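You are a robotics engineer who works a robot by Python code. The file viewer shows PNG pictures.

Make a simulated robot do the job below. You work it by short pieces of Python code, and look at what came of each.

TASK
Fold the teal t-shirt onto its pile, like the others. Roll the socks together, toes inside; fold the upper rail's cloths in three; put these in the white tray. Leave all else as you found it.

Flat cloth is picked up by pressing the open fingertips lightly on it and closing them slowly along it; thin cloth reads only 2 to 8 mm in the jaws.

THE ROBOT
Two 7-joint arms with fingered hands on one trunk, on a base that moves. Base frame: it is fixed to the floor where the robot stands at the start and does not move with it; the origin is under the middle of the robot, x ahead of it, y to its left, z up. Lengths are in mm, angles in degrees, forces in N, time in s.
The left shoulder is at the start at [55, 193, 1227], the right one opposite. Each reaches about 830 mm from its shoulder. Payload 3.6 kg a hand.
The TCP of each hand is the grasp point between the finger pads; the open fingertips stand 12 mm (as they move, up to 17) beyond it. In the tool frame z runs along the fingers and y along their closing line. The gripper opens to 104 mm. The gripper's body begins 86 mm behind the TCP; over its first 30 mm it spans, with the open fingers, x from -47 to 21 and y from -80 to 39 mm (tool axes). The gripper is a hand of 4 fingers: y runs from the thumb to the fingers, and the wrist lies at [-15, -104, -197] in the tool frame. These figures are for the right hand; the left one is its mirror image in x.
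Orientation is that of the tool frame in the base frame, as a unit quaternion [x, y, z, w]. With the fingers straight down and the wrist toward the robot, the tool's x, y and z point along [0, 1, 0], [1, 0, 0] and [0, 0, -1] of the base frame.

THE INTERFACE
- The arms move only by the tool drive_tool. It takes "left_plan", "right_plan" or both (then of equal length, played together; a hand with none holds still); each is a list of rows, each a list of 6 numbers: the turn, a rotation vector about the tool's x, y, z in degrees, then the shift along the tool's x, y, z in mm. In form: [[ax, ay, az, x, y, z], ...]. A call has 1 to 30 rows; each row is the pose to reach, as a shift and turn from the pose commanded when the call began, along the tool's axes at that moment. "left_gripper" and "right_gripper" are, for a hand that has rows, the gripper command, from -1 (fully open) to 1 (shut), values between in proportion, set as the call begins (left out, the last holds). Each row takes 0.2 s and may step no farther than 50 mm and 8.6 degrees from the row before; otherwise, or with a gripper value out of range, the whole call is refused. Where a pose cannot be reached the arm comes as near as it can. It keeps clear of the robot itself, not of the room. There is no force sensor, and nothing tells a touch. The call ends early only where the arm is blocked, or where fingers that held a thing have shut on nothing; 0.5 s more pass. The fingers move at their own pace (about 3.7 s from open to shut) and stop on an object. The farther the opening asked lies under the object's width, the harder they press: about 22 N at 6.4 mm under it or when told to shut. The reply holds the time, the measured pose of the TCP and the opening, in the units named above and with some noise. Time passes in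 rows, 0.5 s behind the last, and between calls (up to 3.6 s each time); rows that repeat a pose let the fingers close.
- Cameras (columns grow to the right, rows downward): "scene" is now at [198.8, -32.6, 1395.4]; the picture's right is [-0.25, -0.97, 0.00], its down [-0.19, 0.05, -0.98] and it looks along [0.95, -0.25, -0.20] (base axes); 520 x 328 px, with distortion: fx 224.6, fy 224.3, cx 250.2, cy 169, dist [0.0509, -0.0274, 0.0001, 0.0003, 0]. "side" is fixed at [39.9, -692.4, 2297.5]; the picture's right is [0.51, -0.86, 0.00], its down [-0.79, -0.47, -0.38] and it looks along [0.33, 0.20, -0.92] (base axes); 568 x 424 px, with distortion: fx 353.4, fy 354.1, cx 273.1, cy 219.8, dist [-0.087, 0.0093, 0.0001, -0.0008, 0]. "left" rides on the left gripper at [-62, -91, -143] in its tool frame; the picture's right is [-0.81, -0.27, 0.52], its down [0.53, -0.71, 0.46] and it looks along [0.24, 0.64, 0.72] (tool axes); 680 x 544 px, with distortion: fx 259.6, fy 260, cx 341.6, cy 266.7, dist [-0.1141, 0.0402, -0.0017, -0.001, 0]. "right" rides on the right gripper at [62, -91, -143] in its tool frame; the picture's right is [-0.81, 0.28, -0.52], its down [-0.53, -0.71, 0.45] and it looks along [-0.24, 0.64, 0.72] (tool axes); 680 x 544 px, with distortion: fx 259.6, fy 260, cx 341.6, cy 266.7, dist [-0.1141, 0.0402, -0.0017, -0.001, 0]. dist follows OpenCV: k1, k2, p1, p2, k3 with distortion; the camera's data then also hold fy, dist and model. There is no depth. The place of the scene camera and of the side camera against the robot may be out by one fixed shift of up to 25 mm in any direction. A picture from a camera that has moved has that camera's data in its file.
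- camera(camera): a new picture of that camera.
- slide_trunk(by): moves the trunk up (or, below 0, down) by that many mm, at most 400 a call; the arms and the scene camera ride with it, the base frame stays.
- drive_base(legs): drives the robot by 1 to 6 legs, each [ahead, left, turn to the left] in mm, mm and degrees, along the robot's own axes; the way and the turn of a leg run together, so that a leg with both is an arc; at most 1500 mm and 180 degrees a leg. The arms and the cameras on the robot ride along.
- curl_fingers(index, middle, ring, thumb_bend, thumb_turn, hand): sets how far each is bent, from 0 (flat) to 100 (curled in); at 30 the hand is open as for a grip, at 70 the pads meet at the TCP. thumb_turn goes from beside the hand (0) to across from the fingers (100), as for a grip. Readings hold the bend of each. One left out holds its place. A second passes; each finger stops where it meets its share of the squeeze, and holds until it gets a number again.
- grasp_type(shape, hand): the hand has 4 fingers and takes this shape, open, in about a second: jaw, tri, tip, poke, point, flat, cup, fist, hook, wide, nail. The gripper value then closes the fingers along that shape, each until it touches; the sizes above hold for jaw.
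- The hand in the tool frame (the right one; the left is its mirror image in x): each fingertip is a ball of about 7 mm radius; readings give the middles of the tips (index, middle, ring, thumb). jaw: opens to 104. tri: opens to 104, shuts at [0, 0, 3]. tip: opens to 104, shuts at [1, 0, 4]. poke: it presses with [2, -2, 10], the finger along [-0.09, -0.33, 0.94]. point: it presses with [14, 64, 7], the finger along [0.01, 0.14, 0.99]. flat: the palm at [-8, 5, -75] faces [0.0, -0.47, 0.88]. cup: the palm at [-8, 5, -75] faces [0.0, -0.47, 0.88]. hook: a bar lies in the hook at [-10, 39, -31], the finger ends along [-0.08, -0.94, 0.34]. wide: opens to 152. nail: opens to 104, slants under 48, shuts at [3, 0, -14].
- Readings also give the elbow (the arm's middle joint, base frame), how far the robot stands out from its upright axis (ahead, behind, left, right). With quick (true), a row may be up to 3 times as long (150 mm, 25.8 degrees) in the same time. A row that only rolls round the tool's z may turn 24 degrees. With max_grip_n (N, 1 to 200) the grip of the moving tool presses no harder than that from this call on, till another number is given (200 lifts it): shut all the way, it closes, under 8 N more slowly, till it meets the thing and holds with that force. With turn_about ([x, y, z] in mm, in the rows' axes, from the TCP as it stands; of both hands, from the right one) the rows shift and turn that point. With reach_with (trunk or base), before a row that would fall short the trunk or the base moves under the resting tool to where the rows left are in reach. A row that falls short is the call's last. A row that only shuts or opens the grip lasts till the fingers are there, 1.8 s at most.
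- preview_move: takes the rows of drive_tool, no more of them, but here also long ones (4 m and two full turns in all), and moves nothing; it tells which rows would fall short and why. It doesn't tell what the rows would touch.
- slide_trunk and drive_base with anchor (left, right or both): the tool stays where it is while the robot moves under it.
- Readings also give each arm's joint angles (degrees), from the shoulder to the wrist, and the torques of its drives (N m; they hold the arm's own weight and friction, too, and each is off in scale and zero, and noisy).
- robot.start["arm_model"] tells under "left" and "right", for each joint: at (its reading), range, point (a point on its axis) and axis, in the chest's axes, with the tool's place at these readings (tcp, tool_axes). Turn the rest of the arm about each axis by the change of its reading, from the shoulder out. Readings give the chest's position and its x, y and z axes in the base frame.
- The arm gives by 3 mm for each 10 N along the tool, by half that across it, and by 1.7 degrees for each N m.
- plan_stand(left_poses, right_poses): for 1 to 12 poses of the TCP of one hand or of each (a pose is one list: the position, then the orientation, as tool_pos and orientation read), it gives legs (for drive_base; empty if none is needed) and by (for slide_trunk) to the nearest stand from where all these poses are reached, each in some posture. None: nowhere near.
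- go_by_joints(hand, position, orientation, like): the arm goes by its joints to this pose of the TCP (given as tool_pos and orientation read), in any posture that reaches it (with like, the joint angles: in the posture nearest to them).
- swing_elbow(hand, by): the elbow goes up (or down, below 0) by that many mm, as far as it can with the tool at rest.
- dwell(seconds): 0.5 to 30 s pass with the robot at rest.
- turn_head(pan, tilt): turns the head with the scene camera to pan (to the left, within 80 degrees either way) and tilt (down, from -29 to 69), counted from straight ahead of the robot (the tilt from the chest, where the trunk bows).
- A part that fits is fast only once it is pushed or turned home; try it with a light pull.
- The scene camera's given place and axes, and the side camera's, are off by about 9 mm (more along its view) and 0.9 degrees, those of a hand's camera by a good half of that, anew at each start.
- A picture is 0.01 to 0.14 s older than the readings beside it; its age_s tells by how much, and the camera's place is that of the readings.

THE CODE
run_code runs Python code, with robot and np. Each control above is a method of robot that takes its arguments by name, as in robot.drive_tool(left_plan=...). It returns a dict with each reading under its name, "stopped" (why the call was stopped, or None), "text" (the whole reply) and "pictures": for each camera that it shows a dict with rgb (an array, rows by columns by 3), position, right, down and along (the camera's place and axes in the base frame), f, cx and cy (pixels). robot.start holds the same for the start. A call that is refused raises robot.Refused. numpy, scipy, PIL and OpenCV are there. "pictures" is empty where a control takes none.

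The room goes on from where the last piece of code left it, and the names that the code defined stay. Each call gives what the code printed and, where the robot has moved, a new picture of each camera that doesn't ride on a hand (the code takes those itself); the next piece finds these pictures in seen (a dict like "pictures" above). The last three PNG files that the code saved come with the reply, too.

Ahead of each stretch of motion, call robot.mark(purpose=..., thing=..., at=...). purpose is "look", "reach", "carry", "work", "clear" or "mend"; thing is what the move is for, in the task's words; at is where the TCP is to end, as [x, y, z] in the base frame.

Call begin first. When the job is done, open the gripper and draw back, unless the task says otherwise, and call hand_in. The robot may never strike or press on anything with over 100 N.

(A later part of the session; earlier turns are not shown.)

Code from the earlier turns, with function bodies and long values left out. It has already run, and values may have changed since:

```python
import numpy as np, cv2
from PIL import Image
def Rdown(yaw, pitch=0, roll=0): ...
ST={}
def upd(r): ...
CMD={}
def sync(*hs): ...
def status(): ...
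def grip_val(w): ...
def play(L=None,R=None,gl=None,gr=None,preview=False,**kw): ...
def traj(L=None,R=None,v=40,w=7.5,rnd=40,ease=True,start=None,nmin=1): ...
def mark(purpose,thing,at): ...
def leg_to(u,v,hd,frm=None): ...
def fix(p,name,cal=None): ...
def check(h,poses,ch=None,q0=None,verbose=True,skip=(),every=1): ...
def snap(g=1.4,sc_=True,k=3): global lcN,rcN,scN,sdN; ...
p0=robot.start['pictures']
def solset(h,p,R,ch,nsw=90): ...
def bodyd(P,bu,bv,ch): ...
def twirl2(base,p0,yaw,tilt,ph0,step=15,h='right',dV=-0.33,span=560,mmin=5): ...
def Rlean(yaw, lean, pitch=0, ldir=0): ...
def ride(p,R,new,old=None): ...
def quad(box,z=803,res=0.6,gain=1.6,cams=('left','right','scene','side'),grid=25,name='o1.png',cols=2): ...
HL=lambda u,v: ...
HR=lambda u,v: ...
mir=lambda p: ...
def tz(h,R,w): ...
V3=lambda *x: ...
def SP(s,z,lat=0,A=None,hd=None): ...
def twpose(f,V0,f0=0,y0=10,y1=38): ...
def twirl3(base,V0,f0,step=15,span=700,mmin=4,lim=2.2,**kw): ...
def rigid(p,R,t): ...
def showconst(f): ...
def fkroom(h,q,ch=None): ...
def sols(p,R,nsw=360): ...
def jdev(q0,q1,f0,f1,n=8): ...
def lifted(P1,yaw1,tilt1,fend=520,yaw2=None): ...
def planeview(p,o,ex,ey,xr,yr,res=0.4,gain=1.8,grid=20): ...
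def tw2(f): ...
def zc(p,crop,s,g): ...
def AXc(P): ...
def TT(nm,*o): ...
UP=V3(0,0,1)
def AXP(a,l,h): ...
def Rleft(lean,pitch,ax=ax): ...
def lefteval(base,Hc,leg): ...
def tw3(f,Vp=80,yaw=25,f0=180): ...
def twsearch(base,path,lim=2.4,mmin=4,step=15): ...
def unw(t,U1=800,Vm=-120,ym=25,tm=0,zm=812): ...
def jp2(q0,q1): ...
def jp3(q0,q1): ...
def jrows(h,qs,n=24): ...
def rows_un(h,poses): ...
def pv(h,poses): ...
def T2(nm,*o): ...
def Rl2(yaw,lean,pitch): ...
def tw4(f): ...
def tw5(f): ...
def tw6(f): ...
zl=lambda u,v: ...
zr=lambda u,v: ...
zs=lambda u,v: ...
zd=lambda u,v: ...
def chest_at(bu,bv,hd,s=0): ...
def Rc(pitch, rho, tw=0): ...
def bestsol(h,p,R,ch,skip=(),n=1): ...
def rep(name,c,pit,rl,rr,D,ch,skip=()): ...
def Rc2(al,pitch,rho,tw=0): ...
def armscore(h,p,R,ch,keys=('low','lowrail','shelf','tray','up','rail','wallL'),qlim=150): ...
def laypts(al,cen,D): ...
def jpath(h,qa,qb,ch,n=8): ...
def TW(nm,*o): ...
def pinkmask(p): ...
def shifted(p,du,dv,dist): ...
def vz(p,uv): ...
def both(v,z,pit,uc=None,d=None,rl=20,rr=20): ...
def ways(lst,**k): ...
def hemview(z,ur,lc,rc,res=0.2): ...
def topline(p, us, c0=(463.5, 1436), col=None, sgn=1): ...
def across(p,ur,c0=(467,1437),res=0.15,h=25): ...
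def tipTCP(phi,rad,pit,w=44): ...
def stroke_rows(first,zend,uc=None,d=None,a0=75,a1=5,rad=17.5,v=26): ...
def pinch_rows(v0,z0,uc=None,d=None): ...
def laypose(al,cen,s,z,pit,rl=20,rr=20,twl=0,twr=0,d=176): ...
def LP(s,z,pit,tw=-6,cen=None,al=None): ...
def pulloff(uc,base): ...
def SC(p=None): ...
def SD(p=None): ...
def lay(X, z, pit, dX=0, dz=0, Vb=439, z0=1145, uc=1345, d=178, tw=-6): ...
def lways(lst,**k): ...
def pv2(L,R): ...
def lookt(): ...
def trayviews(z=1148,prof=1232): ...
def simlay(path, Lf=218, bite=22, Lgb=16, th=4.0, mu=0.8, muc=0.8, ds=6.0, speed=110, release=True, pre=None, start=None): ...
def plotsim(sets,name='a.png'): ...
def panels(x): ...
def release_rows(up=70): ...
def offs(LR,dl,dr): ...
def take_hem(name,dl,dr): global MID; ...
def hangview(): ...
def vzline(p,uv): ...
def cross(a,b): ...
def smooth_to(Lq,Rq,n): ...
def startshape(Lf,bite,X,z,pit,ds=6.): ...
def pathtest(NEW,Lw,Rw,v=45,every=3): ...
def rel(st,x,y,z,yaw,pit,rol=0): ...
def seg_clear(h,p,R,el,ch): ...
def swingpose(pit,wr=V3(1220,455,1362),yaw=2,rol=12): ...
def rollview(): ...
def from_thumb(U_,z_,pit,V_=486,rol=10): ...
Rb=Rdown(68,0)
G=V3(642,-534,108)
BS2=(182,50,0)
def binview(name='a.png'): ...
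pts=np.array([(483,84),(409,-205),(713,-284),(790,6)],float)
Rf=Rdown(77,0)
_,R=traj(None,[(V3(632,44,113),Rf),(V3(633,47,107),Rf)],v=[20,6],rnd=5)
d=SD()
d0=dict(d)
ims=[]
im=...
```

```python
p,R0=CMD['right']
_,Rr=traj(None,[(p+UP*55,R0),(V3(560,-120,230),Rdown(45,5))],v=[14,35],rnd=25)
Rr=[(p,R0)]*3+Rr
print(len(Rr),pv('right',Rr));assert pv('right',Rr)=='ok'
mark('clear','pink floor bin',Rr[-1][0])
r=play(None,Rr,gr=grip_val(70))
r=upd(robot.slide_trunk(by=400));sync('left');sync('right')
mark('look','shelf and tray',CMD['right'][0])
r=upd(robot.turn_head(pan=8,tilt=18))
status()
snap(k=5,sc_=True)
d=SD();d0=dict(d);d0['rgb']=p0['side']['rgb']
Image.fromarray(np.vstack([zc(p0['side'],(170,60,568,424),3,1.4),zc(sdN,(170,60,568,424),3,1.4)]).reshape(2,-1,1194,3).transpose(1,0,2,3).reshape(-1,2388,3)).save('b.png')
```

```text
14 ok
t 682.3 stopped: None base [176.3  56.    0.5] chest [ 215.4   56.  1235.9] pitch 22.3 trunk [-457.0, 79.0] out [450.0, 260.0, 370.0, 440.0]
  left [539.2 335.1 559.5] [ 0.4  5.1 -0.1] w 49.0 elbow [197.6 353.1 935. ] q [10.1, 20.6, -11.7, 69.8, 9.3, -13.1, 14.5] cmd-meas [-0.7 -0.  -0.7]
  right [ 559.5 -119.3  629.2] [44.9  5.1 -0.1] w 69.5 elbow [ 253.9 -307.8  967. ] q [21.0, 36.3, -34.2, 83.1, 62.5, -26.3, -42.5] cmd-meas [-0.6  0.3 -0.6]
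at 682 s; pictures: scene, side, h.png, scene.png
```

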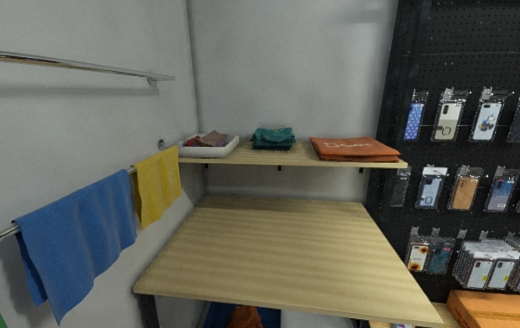

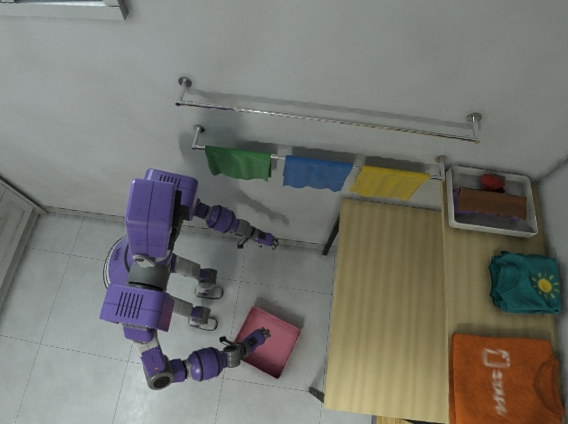

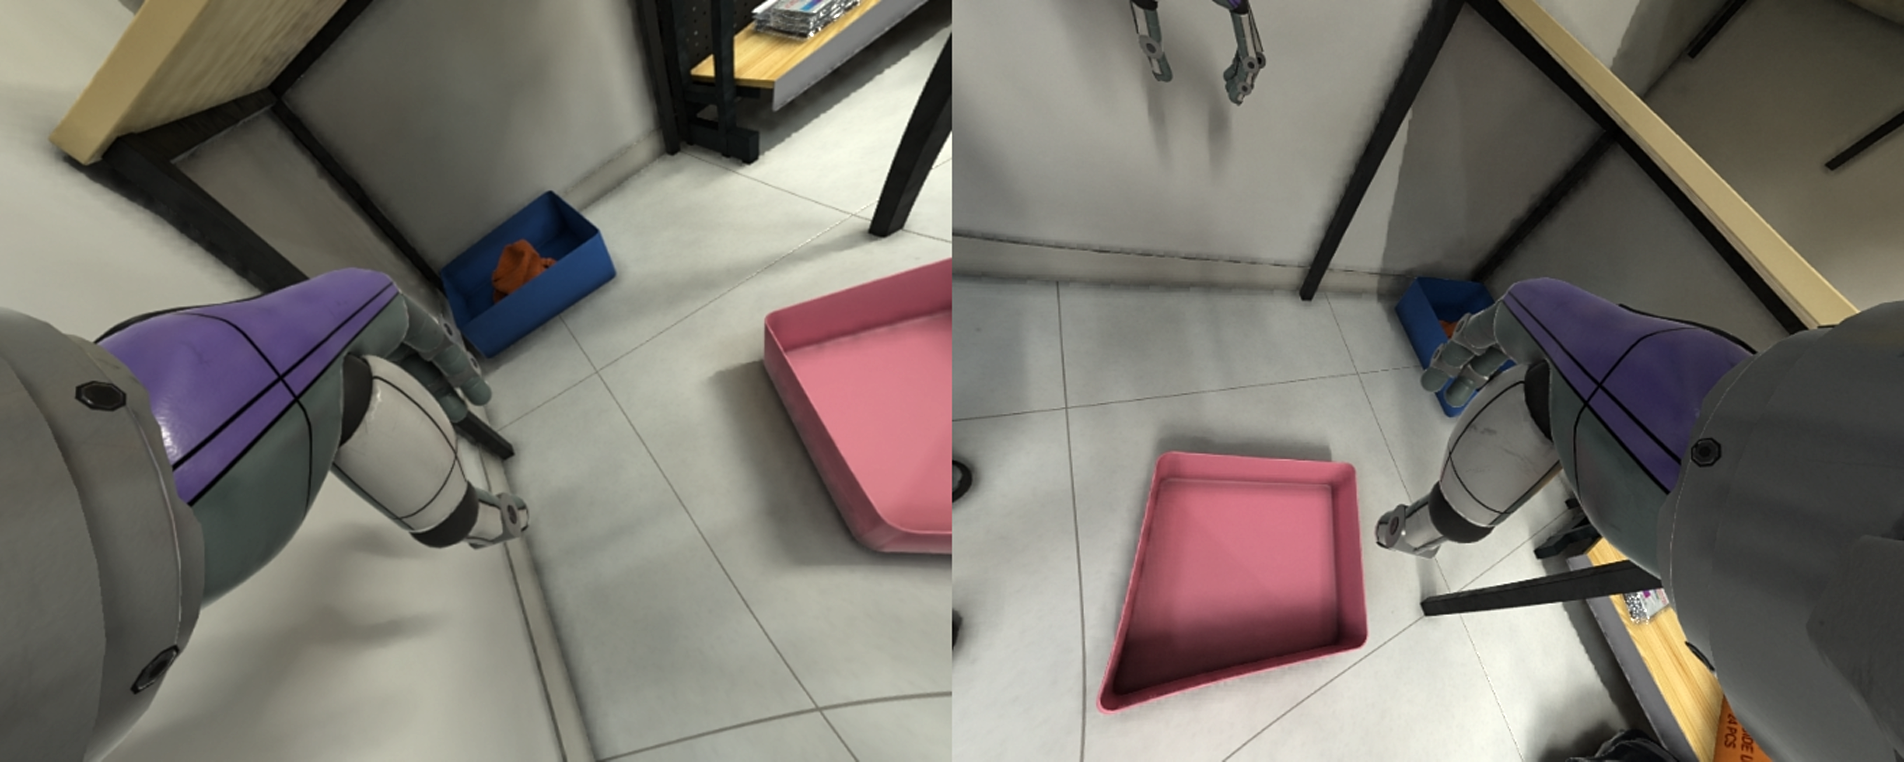

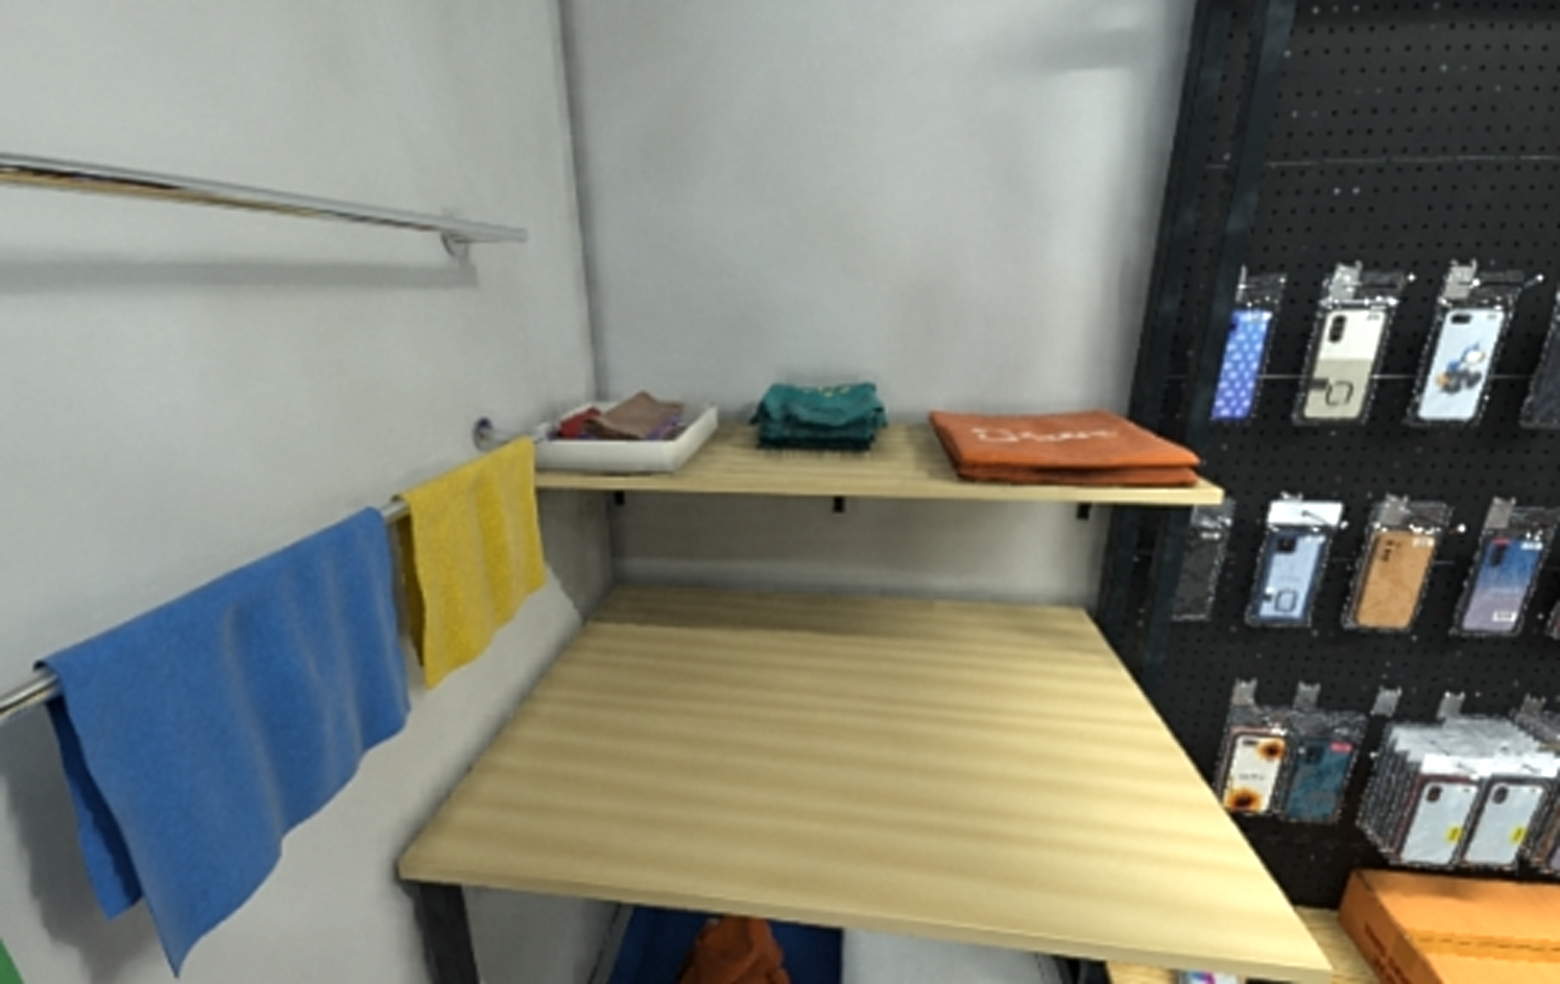

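```python
a=np.hstack([zc(p0['side'],(190,130,460,215),4,1.4),zc(sdN,(190,130,460,215),4,1.4)])
b=np.hstack([zc(p0['side'],(430,150,568,330),5,1.5),zc(sdN,(430,150,568,330),5,1.5)])
c=np.vstack([zc(p0['side'],(215,295,345,385),5,1.3),zc(sdN,(215,295,345,385),5,1.3)])
low=np.hstack([b,c]);low=np.hstack([low,np.zeros((low.shape[0],a.shape[1]-low.shape[1],3),np.uint8)])
Image.fromarray(np.vstack([a,low])).save('cmp.png')
_=robot.camera(camera='side')
```

```text
at 682 s; pictures: none, as the robot has not moved
```

View /workdir/runs/start0/cmp.png

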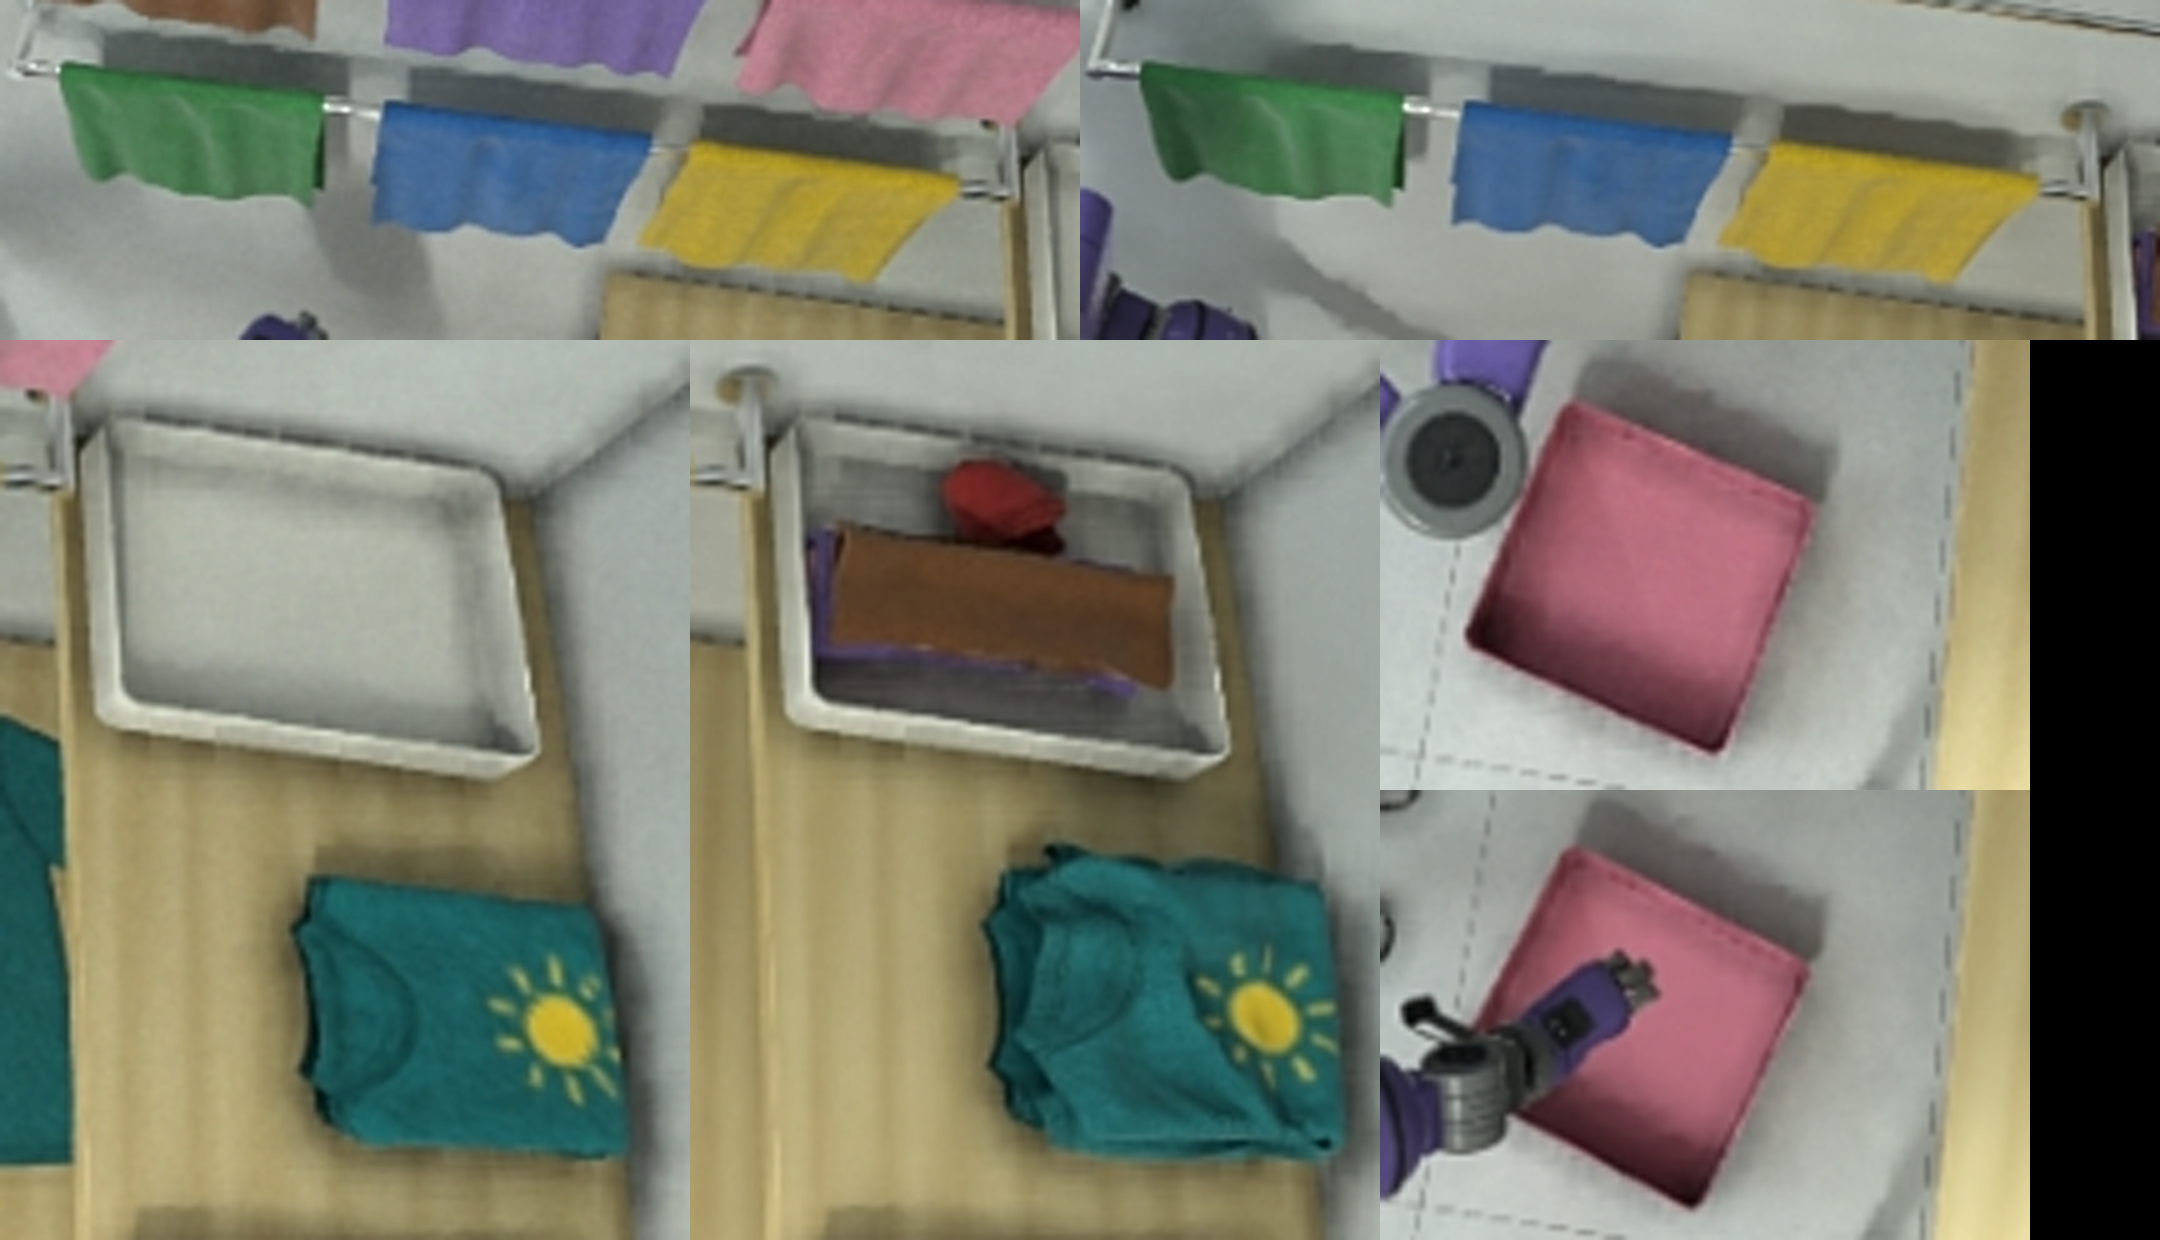

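Request:
hand_in()

```text
Handed in.
```

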